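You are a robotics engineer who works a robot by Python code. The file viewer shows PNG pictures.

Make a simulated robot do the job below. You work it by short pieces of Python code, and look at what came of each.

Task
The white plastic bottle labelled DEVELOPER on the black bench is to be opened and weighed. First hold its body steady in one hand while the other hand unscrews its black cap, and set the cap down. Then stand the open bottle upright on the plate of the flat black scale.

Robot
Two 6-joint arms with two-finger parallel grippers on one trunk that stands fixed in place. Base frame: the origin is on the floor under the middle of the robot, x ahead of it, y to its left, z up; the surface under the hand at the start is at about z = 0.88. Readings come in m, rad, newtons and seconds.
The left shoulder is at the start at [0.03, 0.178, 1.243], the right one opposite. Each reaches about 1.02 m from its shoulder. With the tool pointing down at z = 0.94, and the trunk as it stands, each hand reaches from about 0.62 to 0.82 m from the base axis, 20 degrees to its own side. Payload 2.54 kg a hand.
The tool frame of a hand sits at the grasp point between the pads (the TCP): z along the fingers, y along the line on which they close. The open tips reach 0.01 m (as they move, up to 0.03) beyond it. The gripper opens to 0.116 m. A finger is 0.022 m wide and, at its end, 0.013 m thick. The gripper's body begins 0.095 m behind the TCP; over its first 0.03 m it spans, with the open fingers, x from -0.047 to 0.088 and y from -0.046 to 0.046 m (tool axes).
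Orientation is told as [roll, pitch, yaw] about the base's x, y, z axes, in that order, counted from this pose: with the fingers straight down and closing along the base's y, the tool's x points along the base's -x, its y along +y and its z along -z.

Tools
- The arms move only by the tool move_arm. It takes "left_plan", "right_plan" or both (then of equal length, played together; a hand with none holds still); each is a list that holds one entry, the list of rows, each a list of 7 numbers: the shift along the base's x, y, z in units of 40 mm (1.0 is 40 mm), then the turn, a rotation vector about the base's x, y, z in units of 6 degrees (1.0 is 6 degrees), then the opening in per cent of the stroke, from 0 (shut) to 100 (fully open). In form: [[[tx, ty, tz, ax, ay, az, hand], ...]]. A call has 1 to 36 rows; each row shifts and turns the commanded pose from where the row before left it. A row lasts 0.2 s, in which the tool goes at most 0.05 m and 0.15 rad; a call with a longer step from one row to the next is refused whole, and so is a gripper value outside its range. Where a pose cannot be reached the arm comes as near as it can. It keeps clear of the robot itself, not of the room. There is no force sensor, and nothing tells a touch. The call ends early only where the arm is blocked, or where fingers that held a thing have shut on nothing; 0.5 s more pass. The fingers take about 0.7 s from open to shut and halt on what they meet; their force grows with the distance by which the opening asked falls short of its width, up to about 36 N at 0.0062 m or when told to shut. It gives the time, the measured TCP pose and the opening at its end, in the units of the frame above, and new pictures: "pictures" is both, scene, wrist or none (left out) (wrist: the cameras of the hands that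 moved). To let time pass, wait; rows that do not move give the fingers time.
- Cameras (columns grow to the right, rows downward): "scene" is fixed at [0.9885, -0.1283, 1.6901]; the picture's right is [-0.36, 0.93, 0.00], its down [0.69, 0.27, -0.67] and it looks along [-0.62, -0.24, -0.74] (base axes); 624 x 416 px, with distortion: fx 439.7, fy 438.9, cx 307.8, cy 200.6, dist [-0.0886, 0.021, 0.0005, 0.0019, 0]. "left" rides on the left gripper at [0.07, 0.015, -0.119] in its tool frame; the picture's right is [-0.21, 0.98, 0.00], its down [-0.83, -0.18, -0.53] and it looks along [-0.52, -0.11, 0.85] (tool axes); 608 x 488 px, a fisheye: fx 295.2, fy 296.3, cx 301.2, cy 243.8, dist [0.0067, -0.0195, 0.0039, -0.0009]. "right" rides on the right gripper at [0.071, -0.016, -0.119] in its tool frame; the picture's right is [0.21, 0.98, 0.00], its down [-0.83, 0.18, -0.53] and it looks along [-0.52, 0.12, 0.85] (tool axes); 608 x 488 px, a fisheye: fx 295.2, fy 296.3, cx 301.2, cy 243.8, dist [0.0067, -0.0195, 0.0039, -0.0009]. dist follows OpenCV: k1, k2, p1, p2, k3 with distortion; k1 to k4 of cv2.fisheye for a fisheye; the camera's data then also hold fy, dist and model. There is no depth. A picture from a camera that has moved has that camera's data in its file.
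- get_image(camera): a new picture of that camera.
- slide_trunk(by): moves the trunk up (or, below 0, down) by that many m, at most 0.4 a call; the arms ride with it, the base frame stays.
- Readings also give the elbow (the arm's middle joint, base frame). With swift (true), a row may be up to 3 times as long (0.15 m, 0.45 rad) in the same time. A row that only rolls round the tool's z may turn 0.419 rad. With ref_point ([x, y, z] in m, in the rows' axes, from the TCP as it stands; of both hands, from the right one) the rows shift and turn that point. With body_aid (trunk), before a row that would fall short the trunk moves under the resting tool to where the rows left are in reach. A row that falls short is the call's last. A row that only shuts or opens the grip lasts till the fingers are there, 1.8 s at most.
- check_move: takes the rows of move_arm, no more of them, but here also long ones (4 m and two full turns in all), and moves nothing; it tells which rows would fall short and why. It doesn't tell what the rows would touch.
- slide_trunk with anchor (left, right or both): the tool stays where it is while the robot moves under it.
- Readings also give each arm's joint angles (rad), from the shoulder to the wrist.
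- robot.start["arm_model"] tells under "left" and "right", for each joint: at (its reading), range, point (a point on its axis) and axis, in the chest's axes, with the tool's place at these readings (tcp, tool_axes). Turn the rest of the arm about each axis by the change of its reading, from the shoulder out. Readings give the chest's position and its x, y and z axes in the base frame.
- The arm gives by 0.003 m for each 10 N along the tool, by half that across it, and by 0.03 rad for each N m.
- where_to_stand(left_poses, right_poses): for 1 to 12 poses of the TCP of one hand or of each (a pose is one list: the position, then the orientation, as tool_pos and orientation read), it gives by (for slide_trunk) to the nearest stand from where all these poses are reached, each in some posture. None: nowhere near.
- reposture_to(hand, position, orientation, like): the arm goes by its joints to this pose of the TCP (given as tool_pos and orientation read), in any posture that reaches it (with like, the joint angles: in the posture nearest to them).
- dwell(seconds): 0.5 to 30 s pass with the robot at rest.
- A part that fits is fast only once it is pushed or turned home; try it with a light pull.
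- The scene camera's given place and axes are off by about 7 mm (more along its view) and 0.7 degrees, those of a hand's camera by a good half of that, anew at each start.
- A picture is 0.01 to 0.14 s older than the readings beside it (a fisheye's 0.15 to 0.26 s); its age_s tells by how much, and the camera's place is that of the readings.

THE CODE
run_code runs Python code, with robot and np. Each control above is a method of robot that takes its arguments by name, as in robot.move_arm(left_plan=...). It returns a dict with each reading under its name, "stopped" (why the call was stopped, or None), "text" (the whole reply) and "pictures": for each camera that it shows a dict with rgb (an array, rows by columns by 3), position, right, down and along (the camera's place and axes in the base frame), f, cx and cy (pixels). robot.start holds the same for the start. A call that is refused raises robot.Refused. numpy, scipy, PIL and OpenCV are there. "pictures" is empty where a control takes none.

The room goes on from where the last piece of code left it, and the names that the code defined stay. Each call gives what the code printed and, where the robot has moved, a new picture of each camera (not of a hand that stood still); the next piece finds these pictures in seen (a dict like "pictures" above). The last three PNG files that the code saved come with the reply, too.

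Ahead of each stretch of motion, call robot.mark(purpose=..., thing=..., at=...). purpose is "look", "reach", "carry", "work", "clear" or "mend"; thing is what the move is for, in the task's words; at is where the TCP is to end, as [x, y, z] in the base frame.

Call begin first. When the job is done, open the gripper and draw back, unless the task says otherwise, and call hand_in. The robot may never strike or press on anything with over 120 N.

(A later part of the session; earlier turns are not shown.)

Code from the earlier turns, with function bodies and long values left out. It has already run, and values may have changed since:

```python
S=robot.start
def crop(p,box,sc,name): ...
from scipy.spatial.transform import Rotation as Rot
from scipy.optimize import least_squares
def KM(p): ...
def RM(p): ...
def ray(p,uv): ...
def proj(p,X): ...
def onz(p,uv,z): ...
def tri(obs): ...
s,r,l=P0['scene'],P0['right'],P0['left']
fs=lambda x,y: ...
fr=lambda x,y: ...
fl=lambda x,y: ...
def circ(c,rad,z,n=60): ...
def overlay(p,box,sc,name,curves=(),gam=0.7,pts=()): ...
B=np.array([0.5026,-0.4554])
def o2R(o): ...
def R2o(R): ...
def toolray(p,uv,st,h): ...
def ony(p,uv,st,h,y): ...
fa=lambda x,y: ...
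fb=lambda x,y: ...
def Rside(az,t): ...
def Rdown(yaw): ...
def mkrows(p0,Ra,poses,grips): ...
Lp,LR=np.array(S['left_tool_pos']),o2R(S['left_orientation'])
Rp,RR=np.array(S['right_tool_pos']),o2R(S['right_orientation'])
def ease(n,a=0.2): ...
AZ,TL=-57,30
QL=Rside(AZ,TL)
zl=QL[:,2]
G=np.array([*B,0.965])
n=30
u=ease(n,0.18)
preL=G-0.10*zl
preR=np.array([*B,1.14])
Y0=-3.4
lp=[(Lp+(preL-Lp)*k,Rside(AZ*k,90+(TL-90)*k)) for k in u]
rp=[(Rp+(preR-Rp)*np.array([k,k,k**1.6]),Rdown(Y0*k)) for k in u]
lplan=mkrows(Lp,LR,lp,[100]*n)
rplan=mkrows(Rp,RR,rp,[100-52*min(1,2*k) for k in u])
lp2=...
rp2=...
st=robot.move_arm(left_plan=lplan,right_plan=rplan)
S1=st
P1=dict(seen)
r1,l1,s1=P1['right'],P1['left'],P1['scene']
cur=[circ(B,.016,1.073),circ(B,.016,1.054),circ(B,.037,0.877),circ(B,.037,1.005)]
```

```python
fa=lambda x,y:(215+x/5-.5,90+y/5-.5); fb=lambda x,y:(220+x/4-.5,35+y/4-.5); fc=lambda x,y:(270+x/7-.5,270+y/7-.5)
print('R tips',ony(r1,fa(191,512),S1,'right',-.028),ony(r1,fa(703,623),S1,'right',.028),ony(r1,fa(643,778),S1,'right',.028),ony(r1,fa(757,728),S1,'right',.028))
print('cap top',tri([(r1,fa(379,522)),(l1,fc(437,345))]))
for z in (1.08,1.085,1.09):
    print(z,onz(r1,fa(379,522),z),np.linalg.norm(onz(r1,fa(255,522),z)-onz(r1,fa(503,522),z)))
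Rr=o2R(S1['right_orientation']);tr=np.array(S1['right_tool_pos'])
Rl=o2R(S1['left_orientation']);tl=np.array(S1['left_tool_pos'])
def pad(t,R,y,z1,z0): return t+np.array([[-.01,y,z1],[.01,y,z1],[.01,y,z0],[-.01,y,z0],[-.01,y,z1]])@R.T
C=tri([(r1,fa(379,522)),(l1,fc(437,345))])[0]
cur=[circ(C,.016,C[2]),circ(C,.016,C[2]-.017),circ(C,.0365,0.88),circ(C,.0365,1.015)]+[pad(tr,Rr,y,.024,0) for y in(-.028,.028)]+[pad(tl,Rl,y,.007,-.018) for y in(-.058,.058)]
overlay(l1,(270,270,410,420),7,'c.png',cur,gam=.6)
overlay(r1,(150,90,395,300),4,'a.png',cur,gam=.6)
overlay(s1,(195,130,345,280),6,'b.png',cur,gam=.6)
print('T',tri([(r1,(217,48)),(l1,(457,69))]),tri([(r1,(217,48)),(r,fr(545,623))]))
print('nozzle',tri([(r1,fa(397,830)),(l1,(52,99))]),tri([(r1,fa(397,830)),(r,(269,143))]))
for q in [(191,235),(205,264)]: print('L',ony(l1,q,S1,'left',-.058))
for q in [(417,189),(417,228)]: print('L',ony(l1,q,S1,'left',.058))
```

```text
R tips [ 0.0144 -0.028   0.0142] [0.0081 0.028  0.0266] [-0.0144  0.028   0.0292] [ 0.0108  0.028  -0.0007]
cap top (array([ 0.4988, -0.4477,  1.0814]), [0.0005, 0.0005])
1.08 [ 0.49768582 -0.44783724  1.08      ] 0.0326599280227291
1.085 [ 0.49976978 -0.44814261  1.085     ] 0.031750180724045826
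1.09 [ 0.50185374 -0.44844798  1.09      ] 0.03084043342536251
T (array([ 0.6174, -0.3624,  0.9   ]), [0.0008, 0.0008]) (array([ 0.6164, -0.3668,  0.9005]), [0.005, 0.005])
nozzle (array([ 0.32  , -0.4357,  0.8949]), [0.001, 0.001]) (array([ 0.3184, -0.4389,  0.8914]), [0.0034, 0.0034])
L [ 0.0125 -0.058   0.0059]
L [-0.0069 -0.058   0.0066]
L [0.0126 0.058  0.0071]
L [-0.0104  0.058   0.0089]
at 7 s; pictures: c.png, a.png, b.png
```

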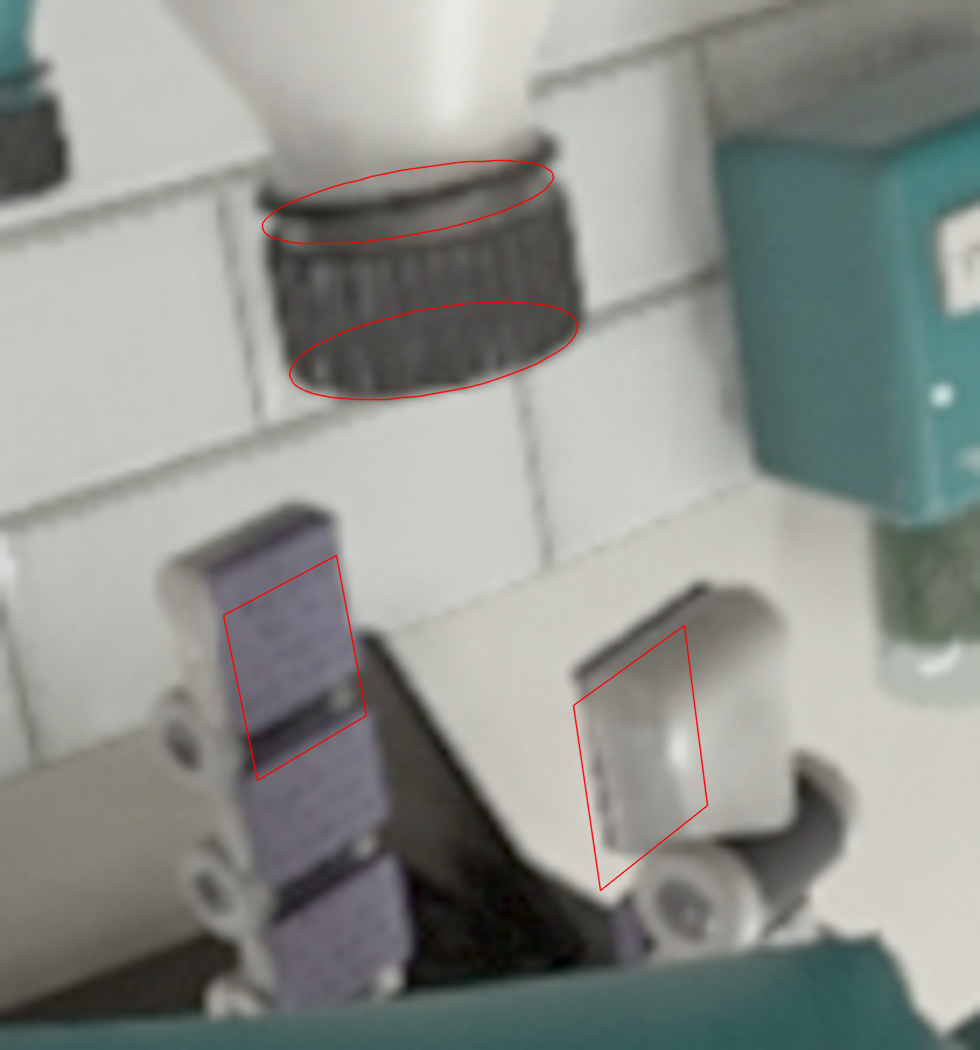

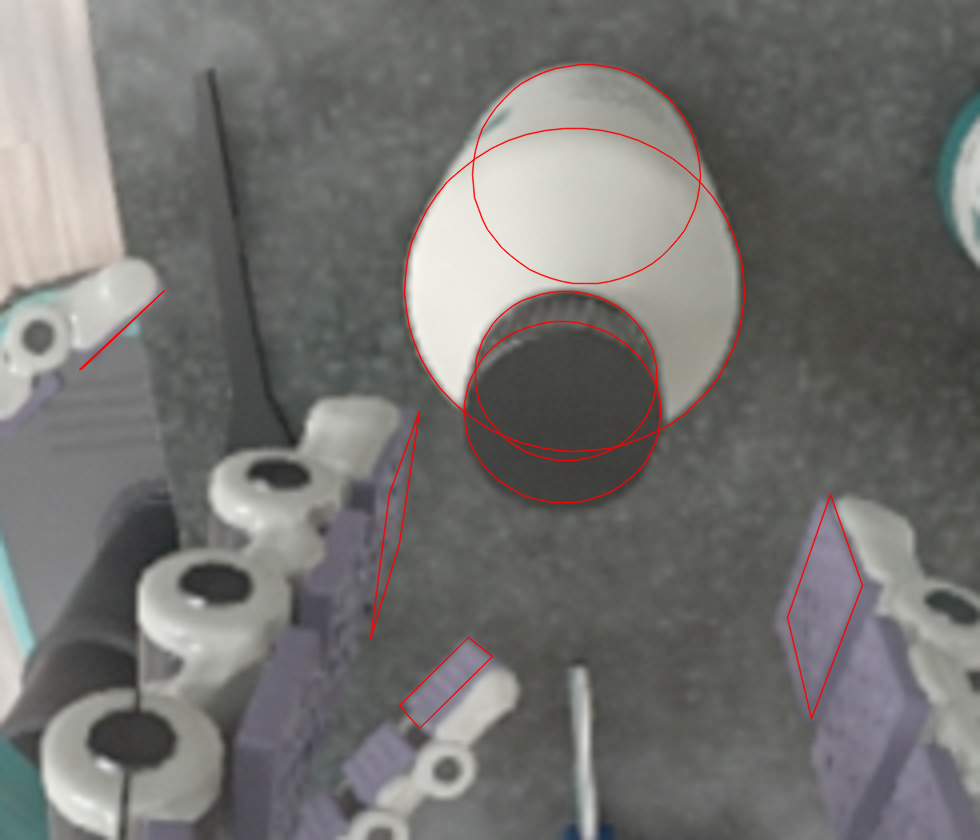

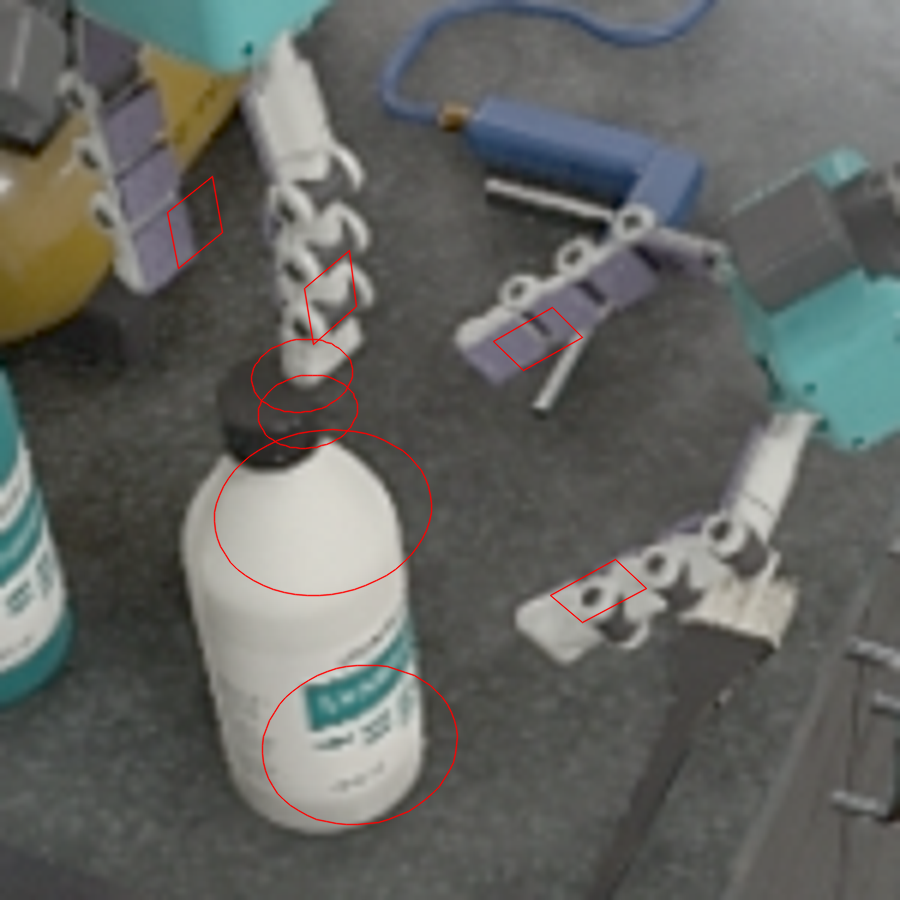

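```python
mk=lambda x0,y0,sc:(lambda x,y:(x0+x/sc-.5,y0+y/sc-.5))
views={'s':(s,'scene',None),'r0':(r,'right',S),'l0':(l,'left',S),'r1':(r1,'right',S1),'l1':(l1,'left',S1)}
A0=mk(50,180,6);B0=mk(380,225,6);A4=mk(150,90,4);SB=mk(195,130,6)
pts={'cap':[('s',fs(438,178)),('r0',fr(304,677)),('l0',fl(213,437)),('r1',fa(379,522)),('l1',fc(436,348))],
'teal':[('s',fs(171,103)),('l0',fl(52,497)),('l1',fb(187,1046))],
'logo':[('s',fs(167,605)),('r0',fr(155,640)),('l0',fl(482,541)),('l1',fb(622,400))],
'T':[('s',fs(522,627)),('r0',fr(545,623)),('r1',(217,48)),('l1',(457,69))],
'disp':[('s',fs(476,725)),('r0',fr(525,708)),('l1',(484,80))],
'btip':[('s',fs(644,553)),('r0',fr(655,487)),('l0',fl(710,228)),('r1',A4(208,70))],
'bhead':[('s',fs(752,320)),('r0',fr(755,122)),('l0',(144,106))],
'noz':[('s',fs(621,192)),('r0',(269,143)),('l0',(84,101)),('r1',fa(397,830)),('l1',(52,99))]}
names=list(pts)
def tp(st,h,v): return np.array(st[h+'_tool_pos'])+o2R(st[h+'_orientation'])@np.array(v)
def adj(p,d):
    q=dict(p);R=RM(p);R2=R@Rot.from_rotvec(d[3:]).as_matrix()
    q['position']=np.array(p['position'])+R@d[:3];q['right'],q['down'],q['along']=R2.T;return q
def res(x):
    cam={'scene':x[0:6],'right':x[6:12],'left':x[12:18]};pe=dict(zip(['r0','l0','r1','l1'],x[18:42].reshape(4,6)));zo,zh,w,pl=x[42:46];X=x[46:].reshape(-1,3)
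    V={k:adj(p,cam[c]+pe.get(k,0)) for k,(p,c,_) in views.items()};o=[]
    for i,nm in enumerate(names):
        for v,uv in pts[nm]: o+=list((proj(V[v],X[i])[0]-uv)/0.8)
    F=[('r0',A0(834,105),S,'right',(w,-.058,zo)),('r0',A0(826,318),S,'right',(-w,-.058,zo)),('r0',A0(716,236),S,'right',(w,-.058,zo-pl)),('r0',A0(722,470),S,'right',(-w,-.058,zo-pl)),
       ('r0',B0(203,100),S,'right',(w,.058,zo)),('r0',B0(108,295),S,'right',(-w,.058,zo)),('r0',B0(300,258),S,'right',(w,.058,zo-pl)),('r0',B0(187,455),S,'right',(-w,.058,zo-pl)),
       ('r1',fa(191,512),S1,'right',(w,-.028,zh)),('r1',fa(703,623),S1,'right',(w,.028,zh)),('r1',fa(643,778),S1,'right',(-w,.028,zh)),('r1',fa(757,728),S1,'right',(w,.028,zh-pl)),
       ('l1',fc(210,578),S1,'right',(-w,.028,zh)),('l1',fc(332,517),S1,'right',(w,.028,zh)),('l1',fc(574,672),S1,'right',(-w,-.028,zh)),('l1',fc(700,584),S1,'right',(w,-.028,zh)),
       ('l0',fl(762,378),S,'left',(w,-.058,zo)),('l0',fl(822,502),S,'left',(-w,-.058,zo)),('l1',(417,189),S1,'left',(w,.058,zo)),('l1',(417,228),S1,'left',(-w,.058,zo)),
       ('r1',A4(467,640),S1,'left',(w,-.058,zo)),('s',SB(495,386),S1,'left',(w,-.058,zo)),('s',SB(146,293),S1,'right',(w,.028,zh)),('s',SB(194,256),S1,'right',(-w,.028,zh))]
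    for v,uv,st_,h,c in F: o+=list((proj(V[v],tp(st_,h,c))[0]-uv)/0.8)
    o+=list(x[0:6]/np.array([.005,.005,.01,.009,.009,.009]))+list((x[6:18].reshape(2,6)/np.array([.0025]*3+[.005]*3)).ravel())+list((x[18:42].reshape(4,6)/np.array([.001]*3+[.002]*3)).ravel())
    return np.array(o)
x0=np.r_[np.zeros(42),.007,.026,.0105,.024,np.array([tri([(views[v][0],uv) for v,uv in pts[n_]])[0] for n_ in names]).ravel()]
sol=least_squares(res,x0,loss='soft_l1',x_scale=0.003);x=sol.x
np.set_printoptions(precision=4,suppress=True,linewidth=160)
print(x[:42].reshape(-1,6),x[42:46]);print(dict(zip(names,x[46:].reshape(-1,3))));print(res(x).round(1))
CAM={'scene':x[0:6],'right':x[6:12],'left':x[12:18]}
```

```text
[[ 0.0051 -0.0013  0.0019  0.0032  0.0049  0.0024]
 [-0.0009 -0.0031  0.0019 -0.0067  0.0089 -0.0044]
 [ 0.0006 -0.0003  0.0011 -0.0046 -0.0073 -0.002 ]
 [-0.0005  0.0001 -0.     -0.0006  0.0009 -0.0009]
 [-0.0006 -0.0003 -0.0002 -0.0004 -0.0009 -0.0016]
 [ 0.0004 -0.0005  0.0003 -0.0001 -0.0001  0.0003]
 [ 0.0008  0.0002  0.0004 -0.0002  0.0002  0.0011]] [0.0083 0.0283 0.0105 0.0233]
{'cap': array([ 0.4996, -0.4489,  1.0812]), 'teal': array([ 0.4993, -0.5992,  1.0799]), 'logo': array([ 0.6703, -0.5412,  0.899 ]), 'T': array([ 0.6156, -0.3648,  0.9018]), 'disp': array([ 0.6707, -0.3655,  0.898 ]), 'btip': array([ 0.5446, -0.3315,  0.8827]), 'bhead': array([ 0.377 , -0.3315,  0.8821]), 'noz': array([ 0.3187, -0.4391,  0.8941])}
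[ 0.   0.5  0.1  1.  -0.6  1.3 -0.2  1.  -0.1 -1.9  0.1 -0.2  0.3  0.2 -0.1 -0.1 -0.1 -0.  -0.1 -0.1  0.1 -0.2  0.1  0.1  1.   0.   0.5  0.8  0.6 -0.1 -0.1
  0.   0.2  0.1  0.   0.1 -0.1  0.  -0.6  0.   0.4 -0.3 -0.5 -0.3 -0.4 -0.3 -0.1  0.5  0.6 -0.2 -0.5  0.1 -0.2 -0.3 -0.1 -0.   0.5  0.4  0.1  1.8  0.2 -0.2
 -1.4 -1.7 -1.2  0.3  0.8 -0.1  0.9  1.9  0.1 -0.5  1.  -2.1 -0.9  0.3 -0.6  0.5  1.   0.2  0.3 -1.2  1.3 -0.4 -3.4  0.2  0.9  0.5  0.7  0.3 -1.4 -0.4 -2.6
  0.5  0.2 -0.6 -0.2  0.1  0.   1.7  1.4 -0.7 -1.7 -0.5 -0.4 -0.1  0.4 -0.1  0.  -0.4  1.  -0.3  0.2  0.4  0.5  0.3 -0.4 -1.2  0.8 -1.3  1.8 -0.9  0.2 -0.1
  0.4 -0.9 -1.5 -0.4 -0.5  0.1 -0.  -0.3  0.5 -0.5 -0.6 -0.3 -0.2 -0.2 -0.5 -0.8  0.4 -0.5  0.3 -0.  -0.1  0.2  0.8  0.2  0.4 -0.1  0.1  0.5]
at 7 s; pictures: none, as the robot has not moved
```

```python
B=np.array([0.4996,-0.4489])
G=np.array([*B,0.966])-0.010*zl
TR=np.array([*B,1.099])
n=10;u=ease(n,0.3)
lp=[(tl+(G-tl)*np.array([k,k,k]),QL) for k in u]+[(G,QL)]*4
rp=[(tr+(TR-tr)*np.array([min(1,1.6*k),min(1,1.6*k),k]),Rdown(Y0)) for k in ease(14,0.3)]
lplan=mkrows(tl,QL,lp,[100]*7+[94,88,80,72,66,60,50]);rplan=mkrows(tr,Rdown(Y0),rp,[48]*14)
c=robot.check_move(left_plan=lplan,right_plan=rplan)['text'];print(c)
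if 'every row' in c:
    robot.mark(purpose="reach",thing="body of the white DEVELOPER bottle",at=[float(a) for a in G])
    S2=st=robot.move_arm(left_plan=lplan,right_plan=rplan);print(st['text'],G,TR)
```

```text
every row is in reach
time: 10.6
left_tool_pos: [0.4931, -0.4408, 0.9731]
left_orientation: [-0.006, -1.046, -0.986]
left_grip_width: 0.069
left_joint angles: [-0.906, 1.127, 0.0, 2.704, 0.152, 0.529, -0.173]
left_elbow: [0.2289, -0.0741, 1.3953]
right_tool_pos: [0.5026, -0.4467, 1.1001]
right_orientation: [-0.002, -0.002, 2.881]
right_grip_width: 0.056
right_joint angles: [0.515, 0.534, 0.0, 2.225, 0.002, 1.571, 2.885]
right_elbow: [0.1897, -0.2656, 1.5456]
left joints allow a turn about the tool's z of: [2.793, -3.142]
right joints allow a turn about the tool's z of: [0.0, -5.76]
trunk travel left (down, up): [-0.291, 0.249]
chest position: [0.0031, -0.0024, 1.2423]
chest axes: [[1.0, 0.0001, -0.0028], [-0.0001, 1.0, 0.0022], [0.0028, -0.0022, 1.0]] [ 0.4949 -0.4416  0.971 ] [ 0.4996 -0.4489  1.099 ]
at 11 s; pictures: scene, right, left
```

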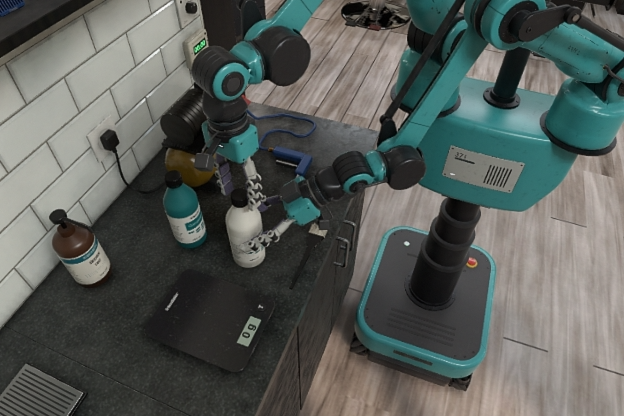

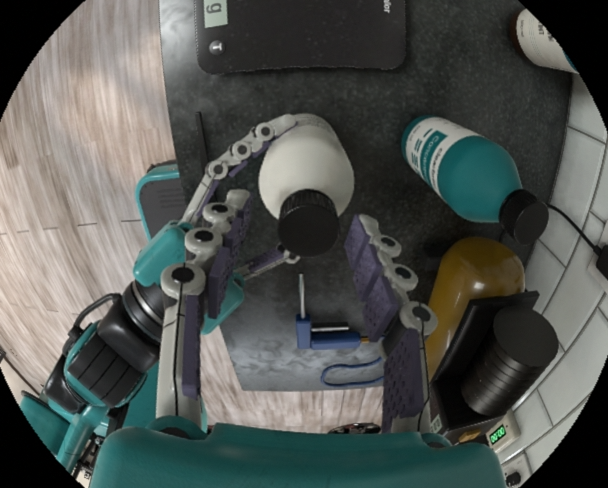

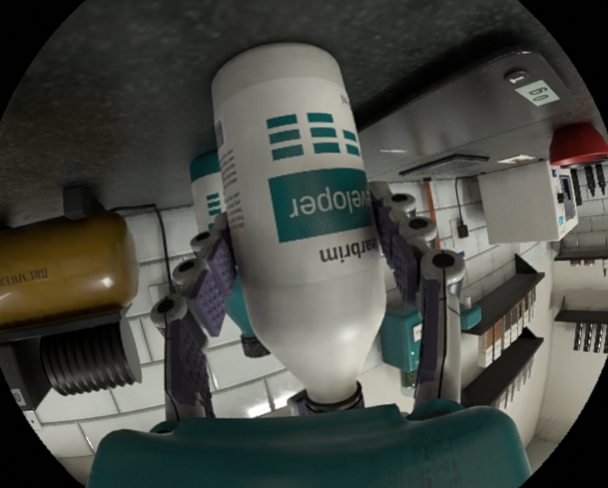

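```python
P2=dict(seen); r2,l2,s2=[adj(P2[k],CAM[k]) for k in('right','left','scene')]
print(P2['right']['position'],tp(S2,'right',[0.071,-0.016,-0.119]),P1['right']['position'],tp(S1,'right',[0.071,-0.016,-0.119]))
Rr=o2R(S2['right_orientation']);tr=np.array(S2['right_tool_pos'])
Rl=o2R(S2['left_orientation']);tl=np.array(S2['left_tool_pos'])
cur=[circ(B,.016,1.0812),circ(B,.016,1.0642),circ(B,.036,0.88),circ(B,.036,1.015)]+[pad(tr,Rr,y,.0283,0.005) for y in(-.028,.028)]
overlay(r2,(225,150,385,290),7,'a.png',cur,gam=.5)
overlay(l2,(270,350,400,430),8,'b.png',cur,gam=.6)
overlay(s2,(200,150,320,280),7,'c.png',cur,gam=.6)
```

```text
[ 0.5743 -0.4501  1.2182] [ 0.5755 -0.4498  1.219 ] [ 0.5725 -0.4588  1.2595] [ 0.5713 -0.459   1.2604]
at 11 s; pictures: a.png, b.png, c.png
```

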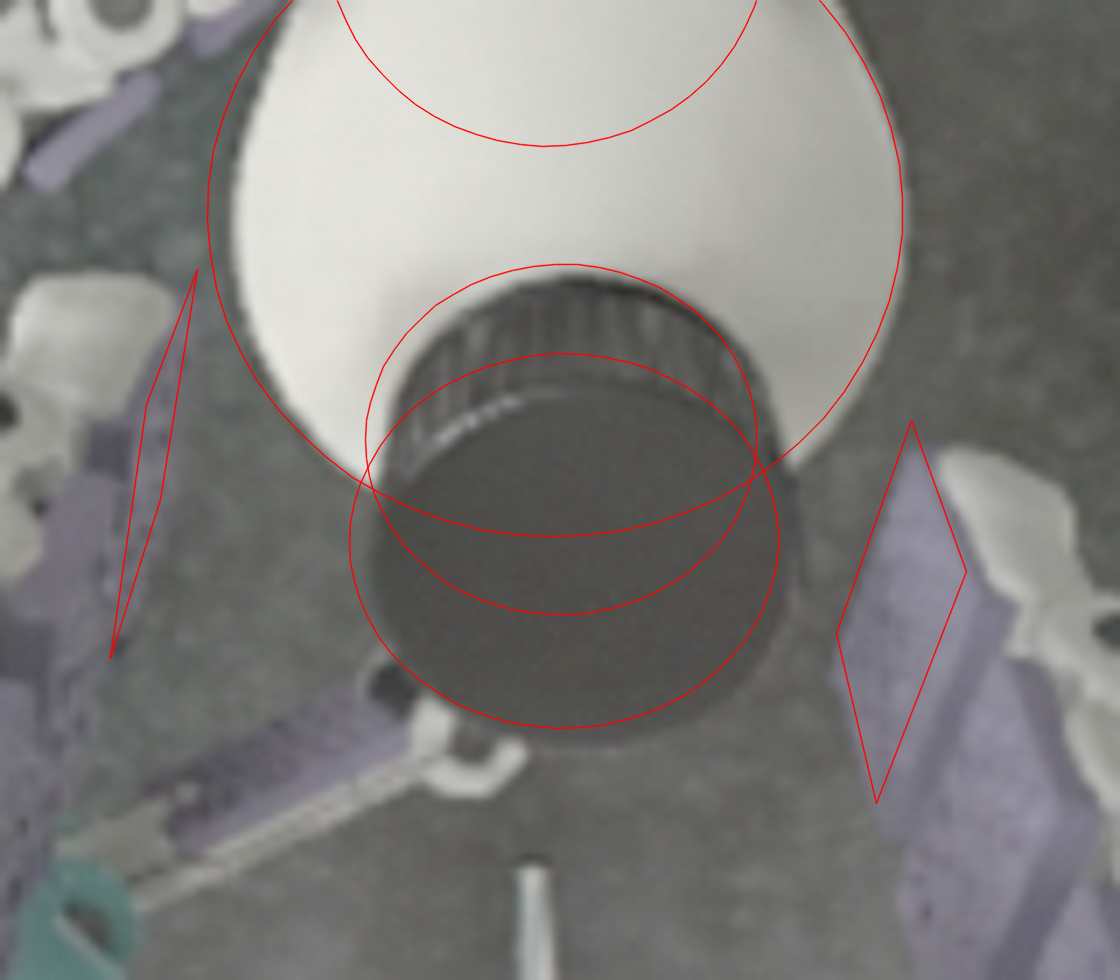

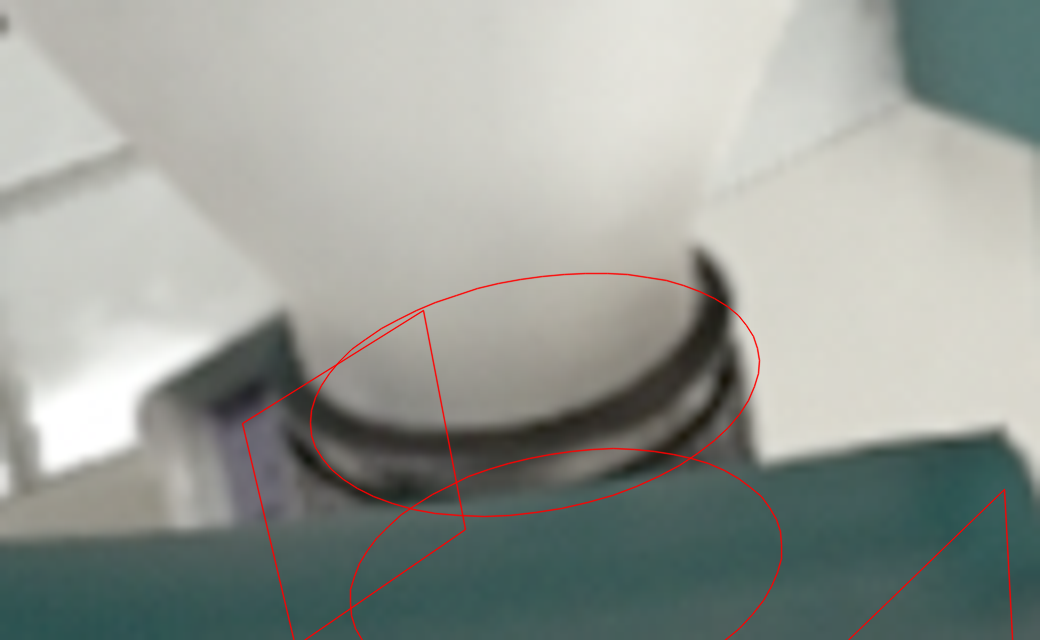

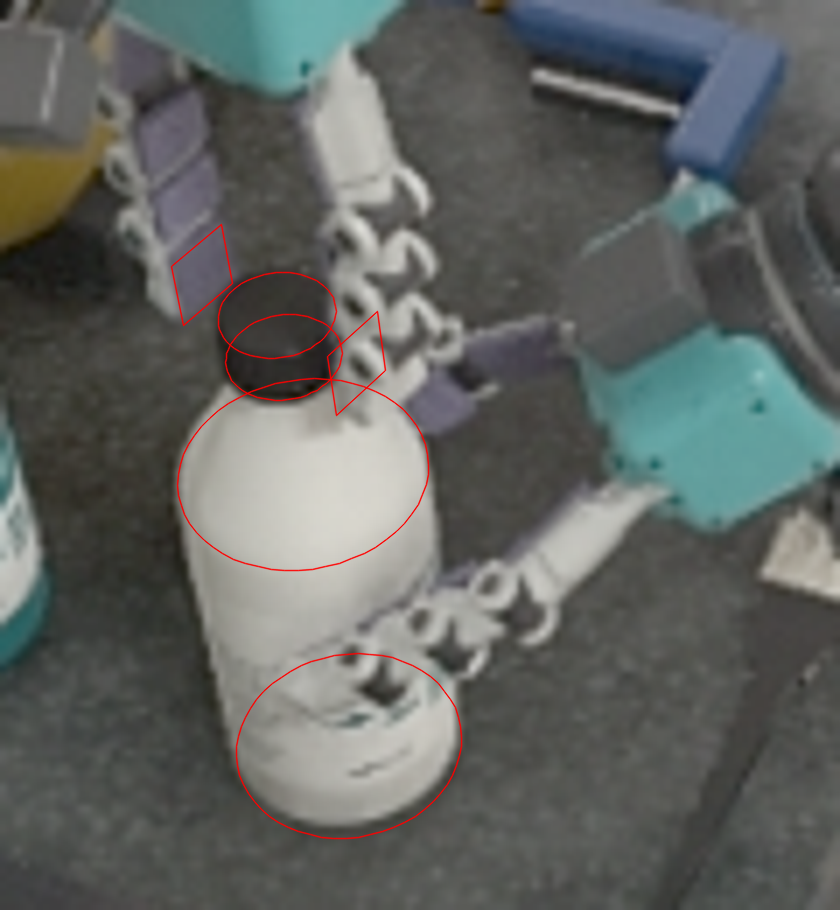

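```python
A7=mk(225,150,7)
capw=onz(r2,A7(586,565),1.0812)
tcp_cam=np.array(P2['right']['position'])-Rr@np.array([0.071,-0.016,-0.119])
d=capw-tcp_cam;print(capw,tcp_cam,d)
dv=np.array([d[0]+0.0006,d[1],-0.003]);assert np.linalg.norm(dv)<0.008
rp=[(tr+dv*k,Rr) for k in (0.4,0.8,1,1,1)]
robot.mark(purpose="reach",thing="black cap",at=[float(a) for a in tcp_cam+dv])
S3=st=robot.move_arm(right_plan=mkrows(tr,Rr,rp,[44,39,33,26,15]),pictures='both');print(st['text'])
P3=st['pictures'];P3['left']=robot.get_image(camera='left')['pictures']['left']
overlay(P3['right'],(225,150,385,290),6,'a.png',gam=.5)
overlay(P3['left'],(270,350,400,430),7,'b.png',gam=.6)
```

```text
[ 0.4983 -0.4505  1.0812] [ 0.5014 -0.447   1.0993] [-0.0031 -0.0036 -0.0181]
time: 12.3
left_tool_pos: [0.493, -0.441, 0.9732]
left_orientation: [-0.009, -1.048, -0.984]
left_grip_width: 0.069
left_joint angles: [-0.904, 1.129, 0.0, 2.704, 0.155, 0.527, -0.175]
left_elbow: [0.2289, -0.0741, 1.3953]
right_tool_pos: [0.4999, -0.4497, 1.096]
right_orientation: [-0.002, -0.003, 2.881]
right_grip_width: 0.0328
right_joint angles: [0.524, 0.543, 0.0, 2.234, 0.0, 1.571, 2.876]
right_elbow: [0.1868, -0.2674, 1.5492]
right joints allow a turn about the tool's z of: [0.0, -5.76]
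trunk travel left (down, up): [-0.291, 0.249]
chest position: [0.003, -0.0026, 1.2422]
chest axes: [[1.0, 0.0, -0.0027], [0.0, 1.0, 0.0023], [0.0027, -0.0023, 1.0]]
at 12 s; pictures: scene, right, a.png, b.png
```

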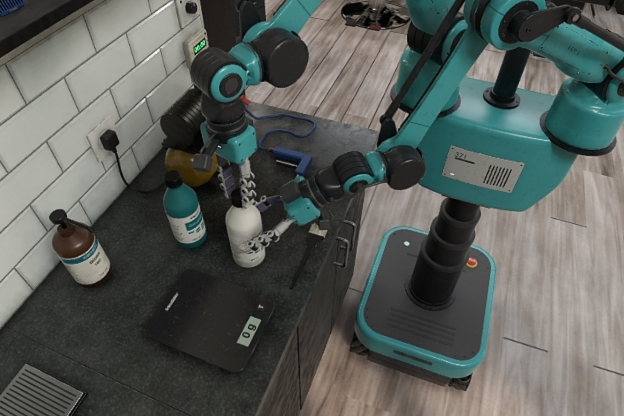

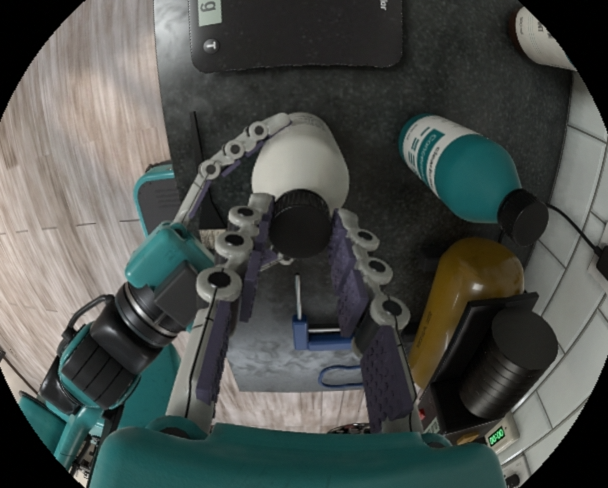

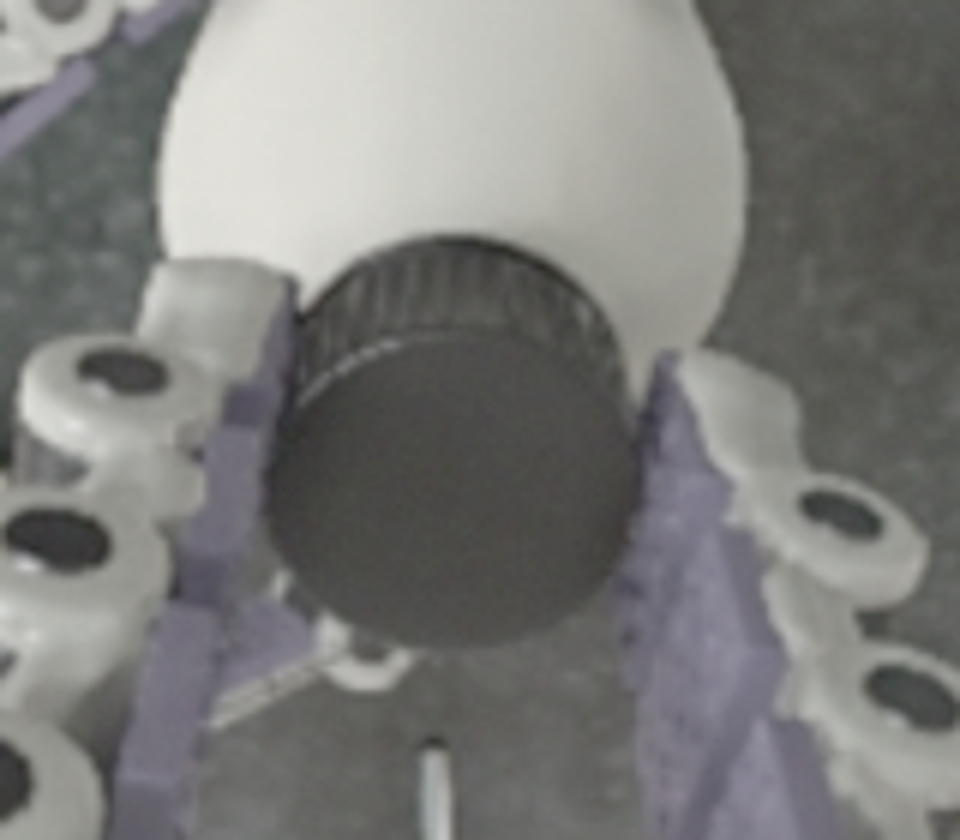

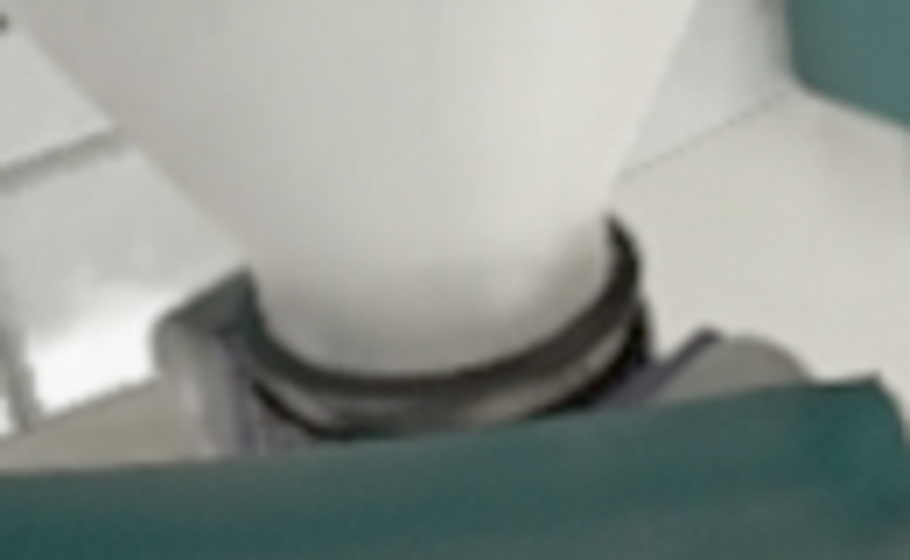

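```python
TOT=5.65;n=24;du=np.diff(np.r_[0,ease(n,0.17)])
rows=[[0,0,float(0.003*k/0.04),0,0,float(np.degrees(TOT*k)/6),15] for k in du]
c=robot.check_move(right_plan=[rows])['text'];print(c,du.max()*TOT)
robot.mark(purpose="work",thing="black cap",at=[0.4995,-0.450,1.099])
try:
    S4=st=robot.move_arm(right_plan=[rows],pictures='both');print(st['text'])
    P4=st['pictures'];P4['left']=robot.get_image(camera='left')['pictures']['left']
    overlay(P4['right'],(225,150,385,290),6,'a.png',gam=.5)
    overlay(P4['left'],(270,350,400,430),7,'b.png',gam=.6)
    overlay(P4['left'],(0,0,608,488),1,'c.png',gam=1)
except robot.Refused as e: print('refused',e)
```

```text
every row is in reach 0.28361220472440957
time: 17.5
left_tool_pos: [0.4926, -0.4409, 0.9731]
left_orientation: [-0.005, -1.047, -0.988]
left_grip_width: 0.069
left_joint angles: [-0.904, 1.127, 0.0, 2.705, 0.157, 0.527, -0.18]
left_elbow: [0.2289, -0.0741, 1.3953]
right_tool_pos: [0.4983, -0.4515, 1.0999]
right_orientation: [0.003, 0.0, 2.249]
right_grip_width: 0.0333
right_joint angles: [0.524, 0.532, 0.0, 2.225, -0.003, 1.569, -2.773]
right_elbow: [0.1831, -0.2672, 1.5478]
right joints allow a turn about the tool's z of: [5.76, -0.175]
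trunk travel left (down, up): [-0.291, 0.249]
chest position: [0.0031, -0.0027, 1.2422]
chest axes: [[1.0, 0.0, -0.0028], [0.0, 1.0, 0.0024], [0.0028, -0.0024, 1.0]]
at 18 s; pictures: scene, right, a.png, b.png, c.png
```

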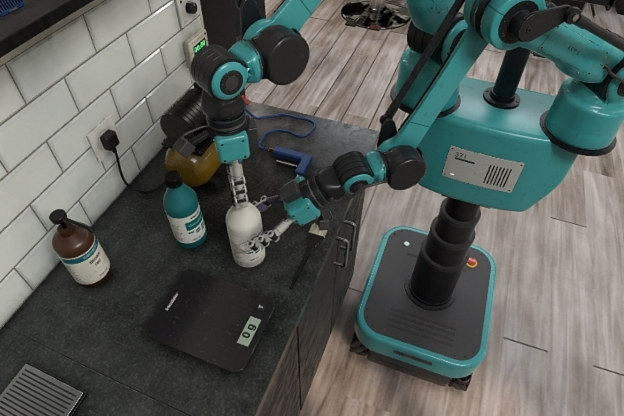

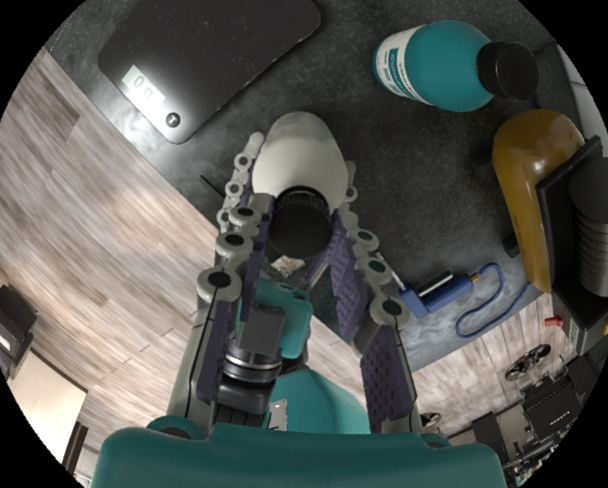

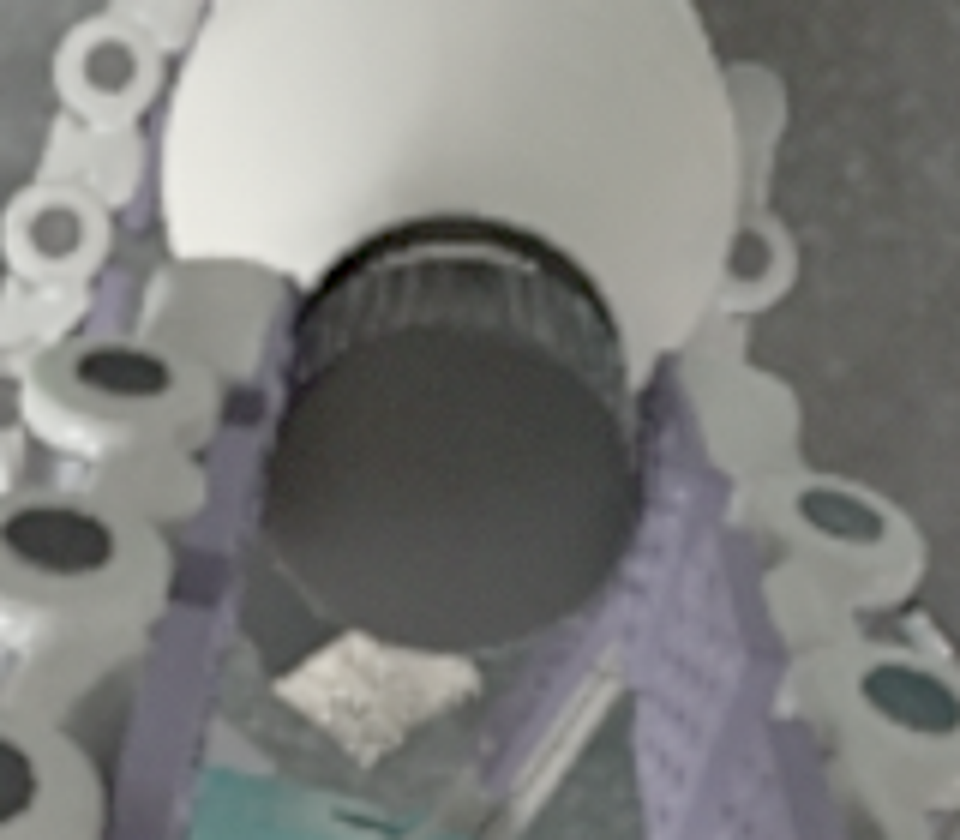

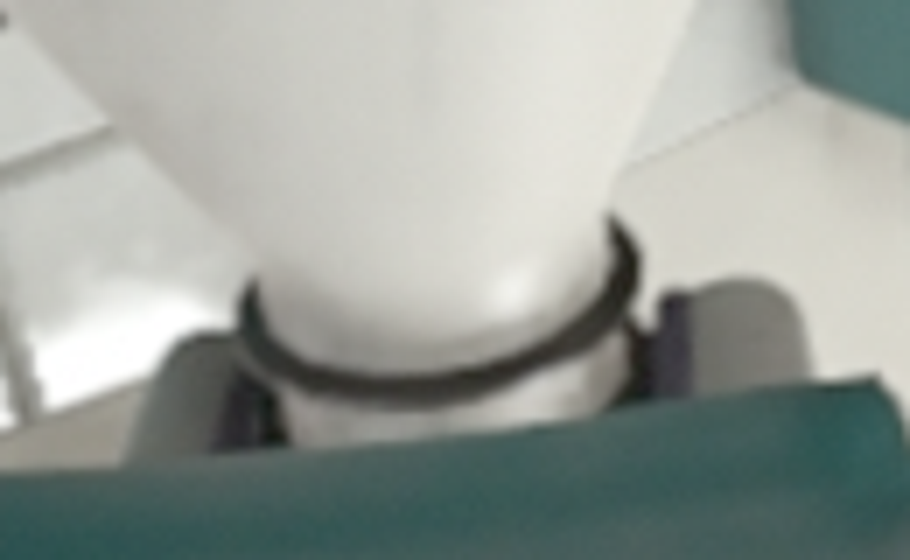

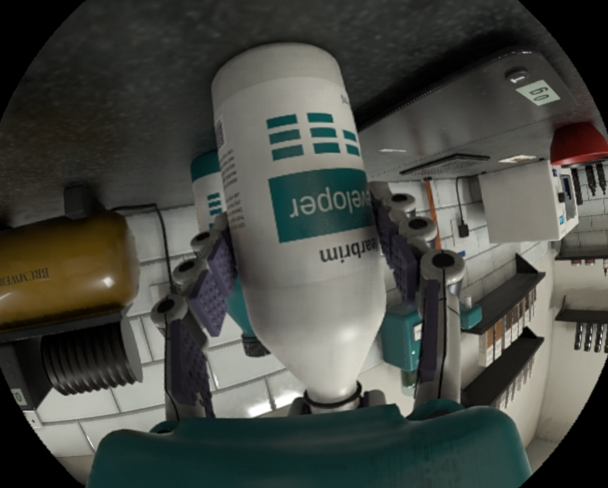

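```python
robot.mark(purpose="work",thing="black cap",at=[0.499,-0.4505,1.105])
S5=st=robot.move_arm(right_plan=[[[0,0,0.05,0,0,0,15]]*3],pictures='both');print(st['text'])
P5=st['pictures'];P5['left']=robot.get_image(camera='left')['pictures']['left']
overlay(P5['right'],(225,150,385,290),6,'a.png',gam=.5)
overlay(P5['left'],(270,350,400,430),7,'b.png',gam=.6)
overlay(P5['left'],(0,0,608,488),1,'c.png',gam=1)
```

```text
time: 18.5
left_tool_pos: [0.4927, -0.4409, 0.9732]
left_orientation: [-0.007, -1.05, -0.993]
left_grip_width: 0.069
left_joint angles: [-0.904, 1.129, 0.0, 2.705, 0.159, 0.525, -0.182]
left_elbow: [0.2283, -0.0737, 1.3945]
right_tool_pos: [0.4993, -0.4512, 1.106]
right_orientation: [0.003, 0.0, 2.247]
right_grip_width: 0.0333
right_joint angles: [0.524, 0.52, 0.0, 2.211, -0.003, 1.569, -2.772]
right_elbow: [0.1822, -0.2651, 1.5509]
right joints allow a turn about the tool's z of: [5.76, -0.175]
trunk travel left (down, up): [-0.291, 0.249]
chest position: [0.003, -0.0028, 1.2422]
chest axes: [[1.0, 0.0, -0.0027], [0.0, 1.0, 0.0025], [0.0027, -0.0025, 1.0]]
at 18 s; pictures: scene, right, a.png, b.png, c.png
```

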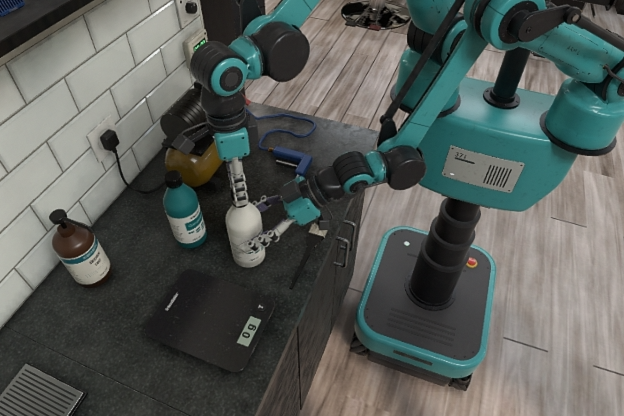

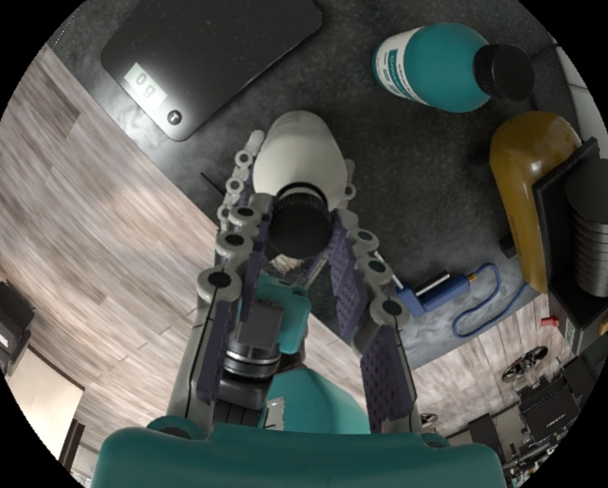

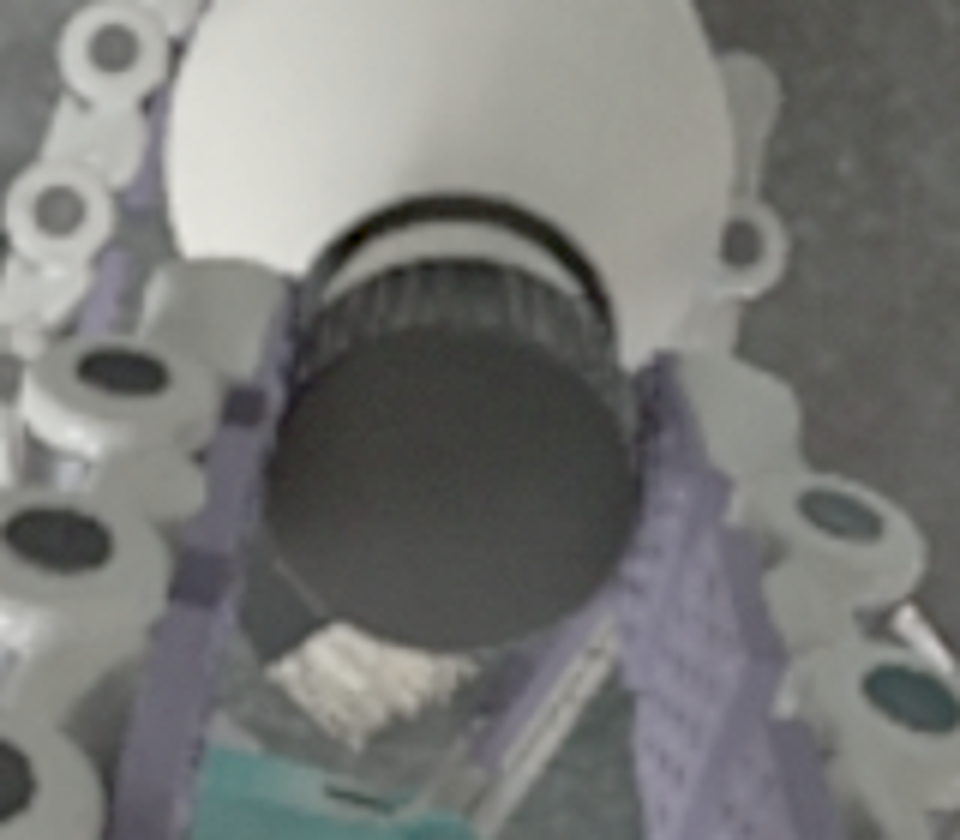

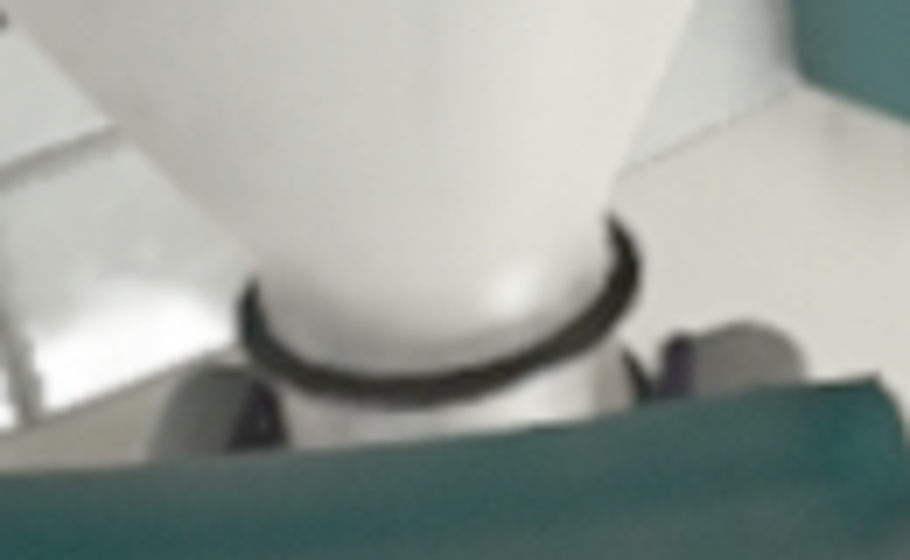

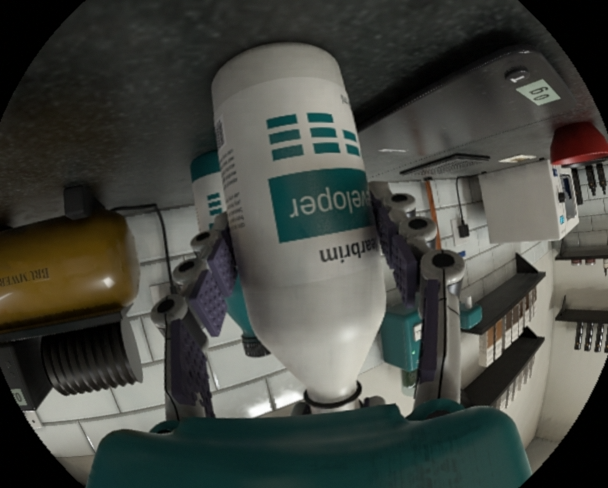

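```python
l5=adj(P5['left'],CAM['left']);r5=adj(P5['right'],CAM['right'])
Bn=np.array([0.4988,-0.4502])
CS=np.array([0.36,-0.53])
overlay(l5,(190,25,410,330),3,'a.png',[circ(Bn,.0355,0.88),circ(Bn,.0355,0.885),circ(Bn,.0355,0.95),circ(Bn,.0355,1.01)],gam=.6)
overlay(adj(l1,CAM['left']),(220,35,400,345),4,'b.png',[circ(B,.0355,0.88),circ(B,.0355,0.885),circ(B,.0355,1.01),circ(B,.0165,1.0812),circ(B,.0165,1.065)],gam=.6)
overlay(r5,(304,60,608,380),3,'c.png',[circ(CS,.016,0.88),circ(CS,.06,0.88)],gam=.6)
from scipy.interpolate import PchipInterpolator
def path(W,T,n):
    return PchipInterpolator(T,np.array(W,float))(np.arange(1,n+1))
t0=np.array([0.4993,-0.4508,1.1058]);y0=2.248
W=[[*t0,y0],[*t0[:2],1.125,y0],[.485,-.459,1.142,y0-.25],[.40,-.508,1.13,1.2],[.365,-.527,1.075,.5],[*CS,1.01,.25],[*CS,.935,.25],[*CS,.912,.25]]
Tt=[0,2,4,9,13,16,20,24]
pp=path(W,Tt,24)
rplan=mkrows(t0,Rdown(y0),[(q[:3],Rdown(q[3])) for q in pp],[15]*24)
print(np.array(rplan[0]).round(2));print(robot.check_move(right_plan=rplan)['text'])
```

```text
[[ 0.    0.    0.25  0.    0.    0.   15.  ]
 [ 0.    0.    0.23  0.    0.    0.   15.  ]
 [-0.12 -0.07  0.27  0.    0.   -0.86 15.  ]
 [-0.24 -0.14  0.16  0.    0.   -1.52 15.  ]
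 [-0.33 -0.19 -0.01  0.    0.   -1.38 15.  ]
 [-0.45 -0.26 -0.04  0.    0.   -1.48 15.  ]
 [-0.5  -0.29 -0.06  0.    0.   -1.56 15.  ]
 [-0.47 -0.27 -0.08  0.    0.   -1.6  15.  ]
 [-0.37 -0.21 -0.1   0.    0.   -1.6  15.  ]
 [-0.28 -0.16 -0.19  0.    0.   -1.74 15.  ]
 [-0.26 -0.14 -0.33  0.    0.   -1.87 15.  ]
 [-0.21 -0.11 -0.41  0.    0.   -1.73 15.  ]
 [-0.12 -0.07 -0.43  0.    0.   -1.34 15.  ]
 [-0.06 -0.04 -0.5   0.    0.   -1.09 15.  ]
 [-0.05 -0.03 -0.58  0.    0.   -0.91 15.  ]
 [-0.02 -0.01 -0.55  0.    0.   -0.38 15.  ]
 [ 0.    0.   -0.54  0.    0.    0.   15.  ]
 [ 0.    0.   -0.54  0.    0.    0.   15.  ]
 [ 0.    0.   -0.47  0.    0.    0.   15.  ]
 [ 0.    0.   -0.32  0.    0.    0.   15.  ]
 [ 0.    0.   -0.21  0.    0.    0.   15.  ]
 [ 0.    0.   -0.18  0.    0.    0.   15.  ]
 [ 0.    0.   -0.13  0.    0.    0.   15.  ]
 [ 0.    0.   -0.05  0.    0.    0.   15.  ]]
every row is in reach
at 18 s; pictures: scene, a.png, b.png, c.png
```

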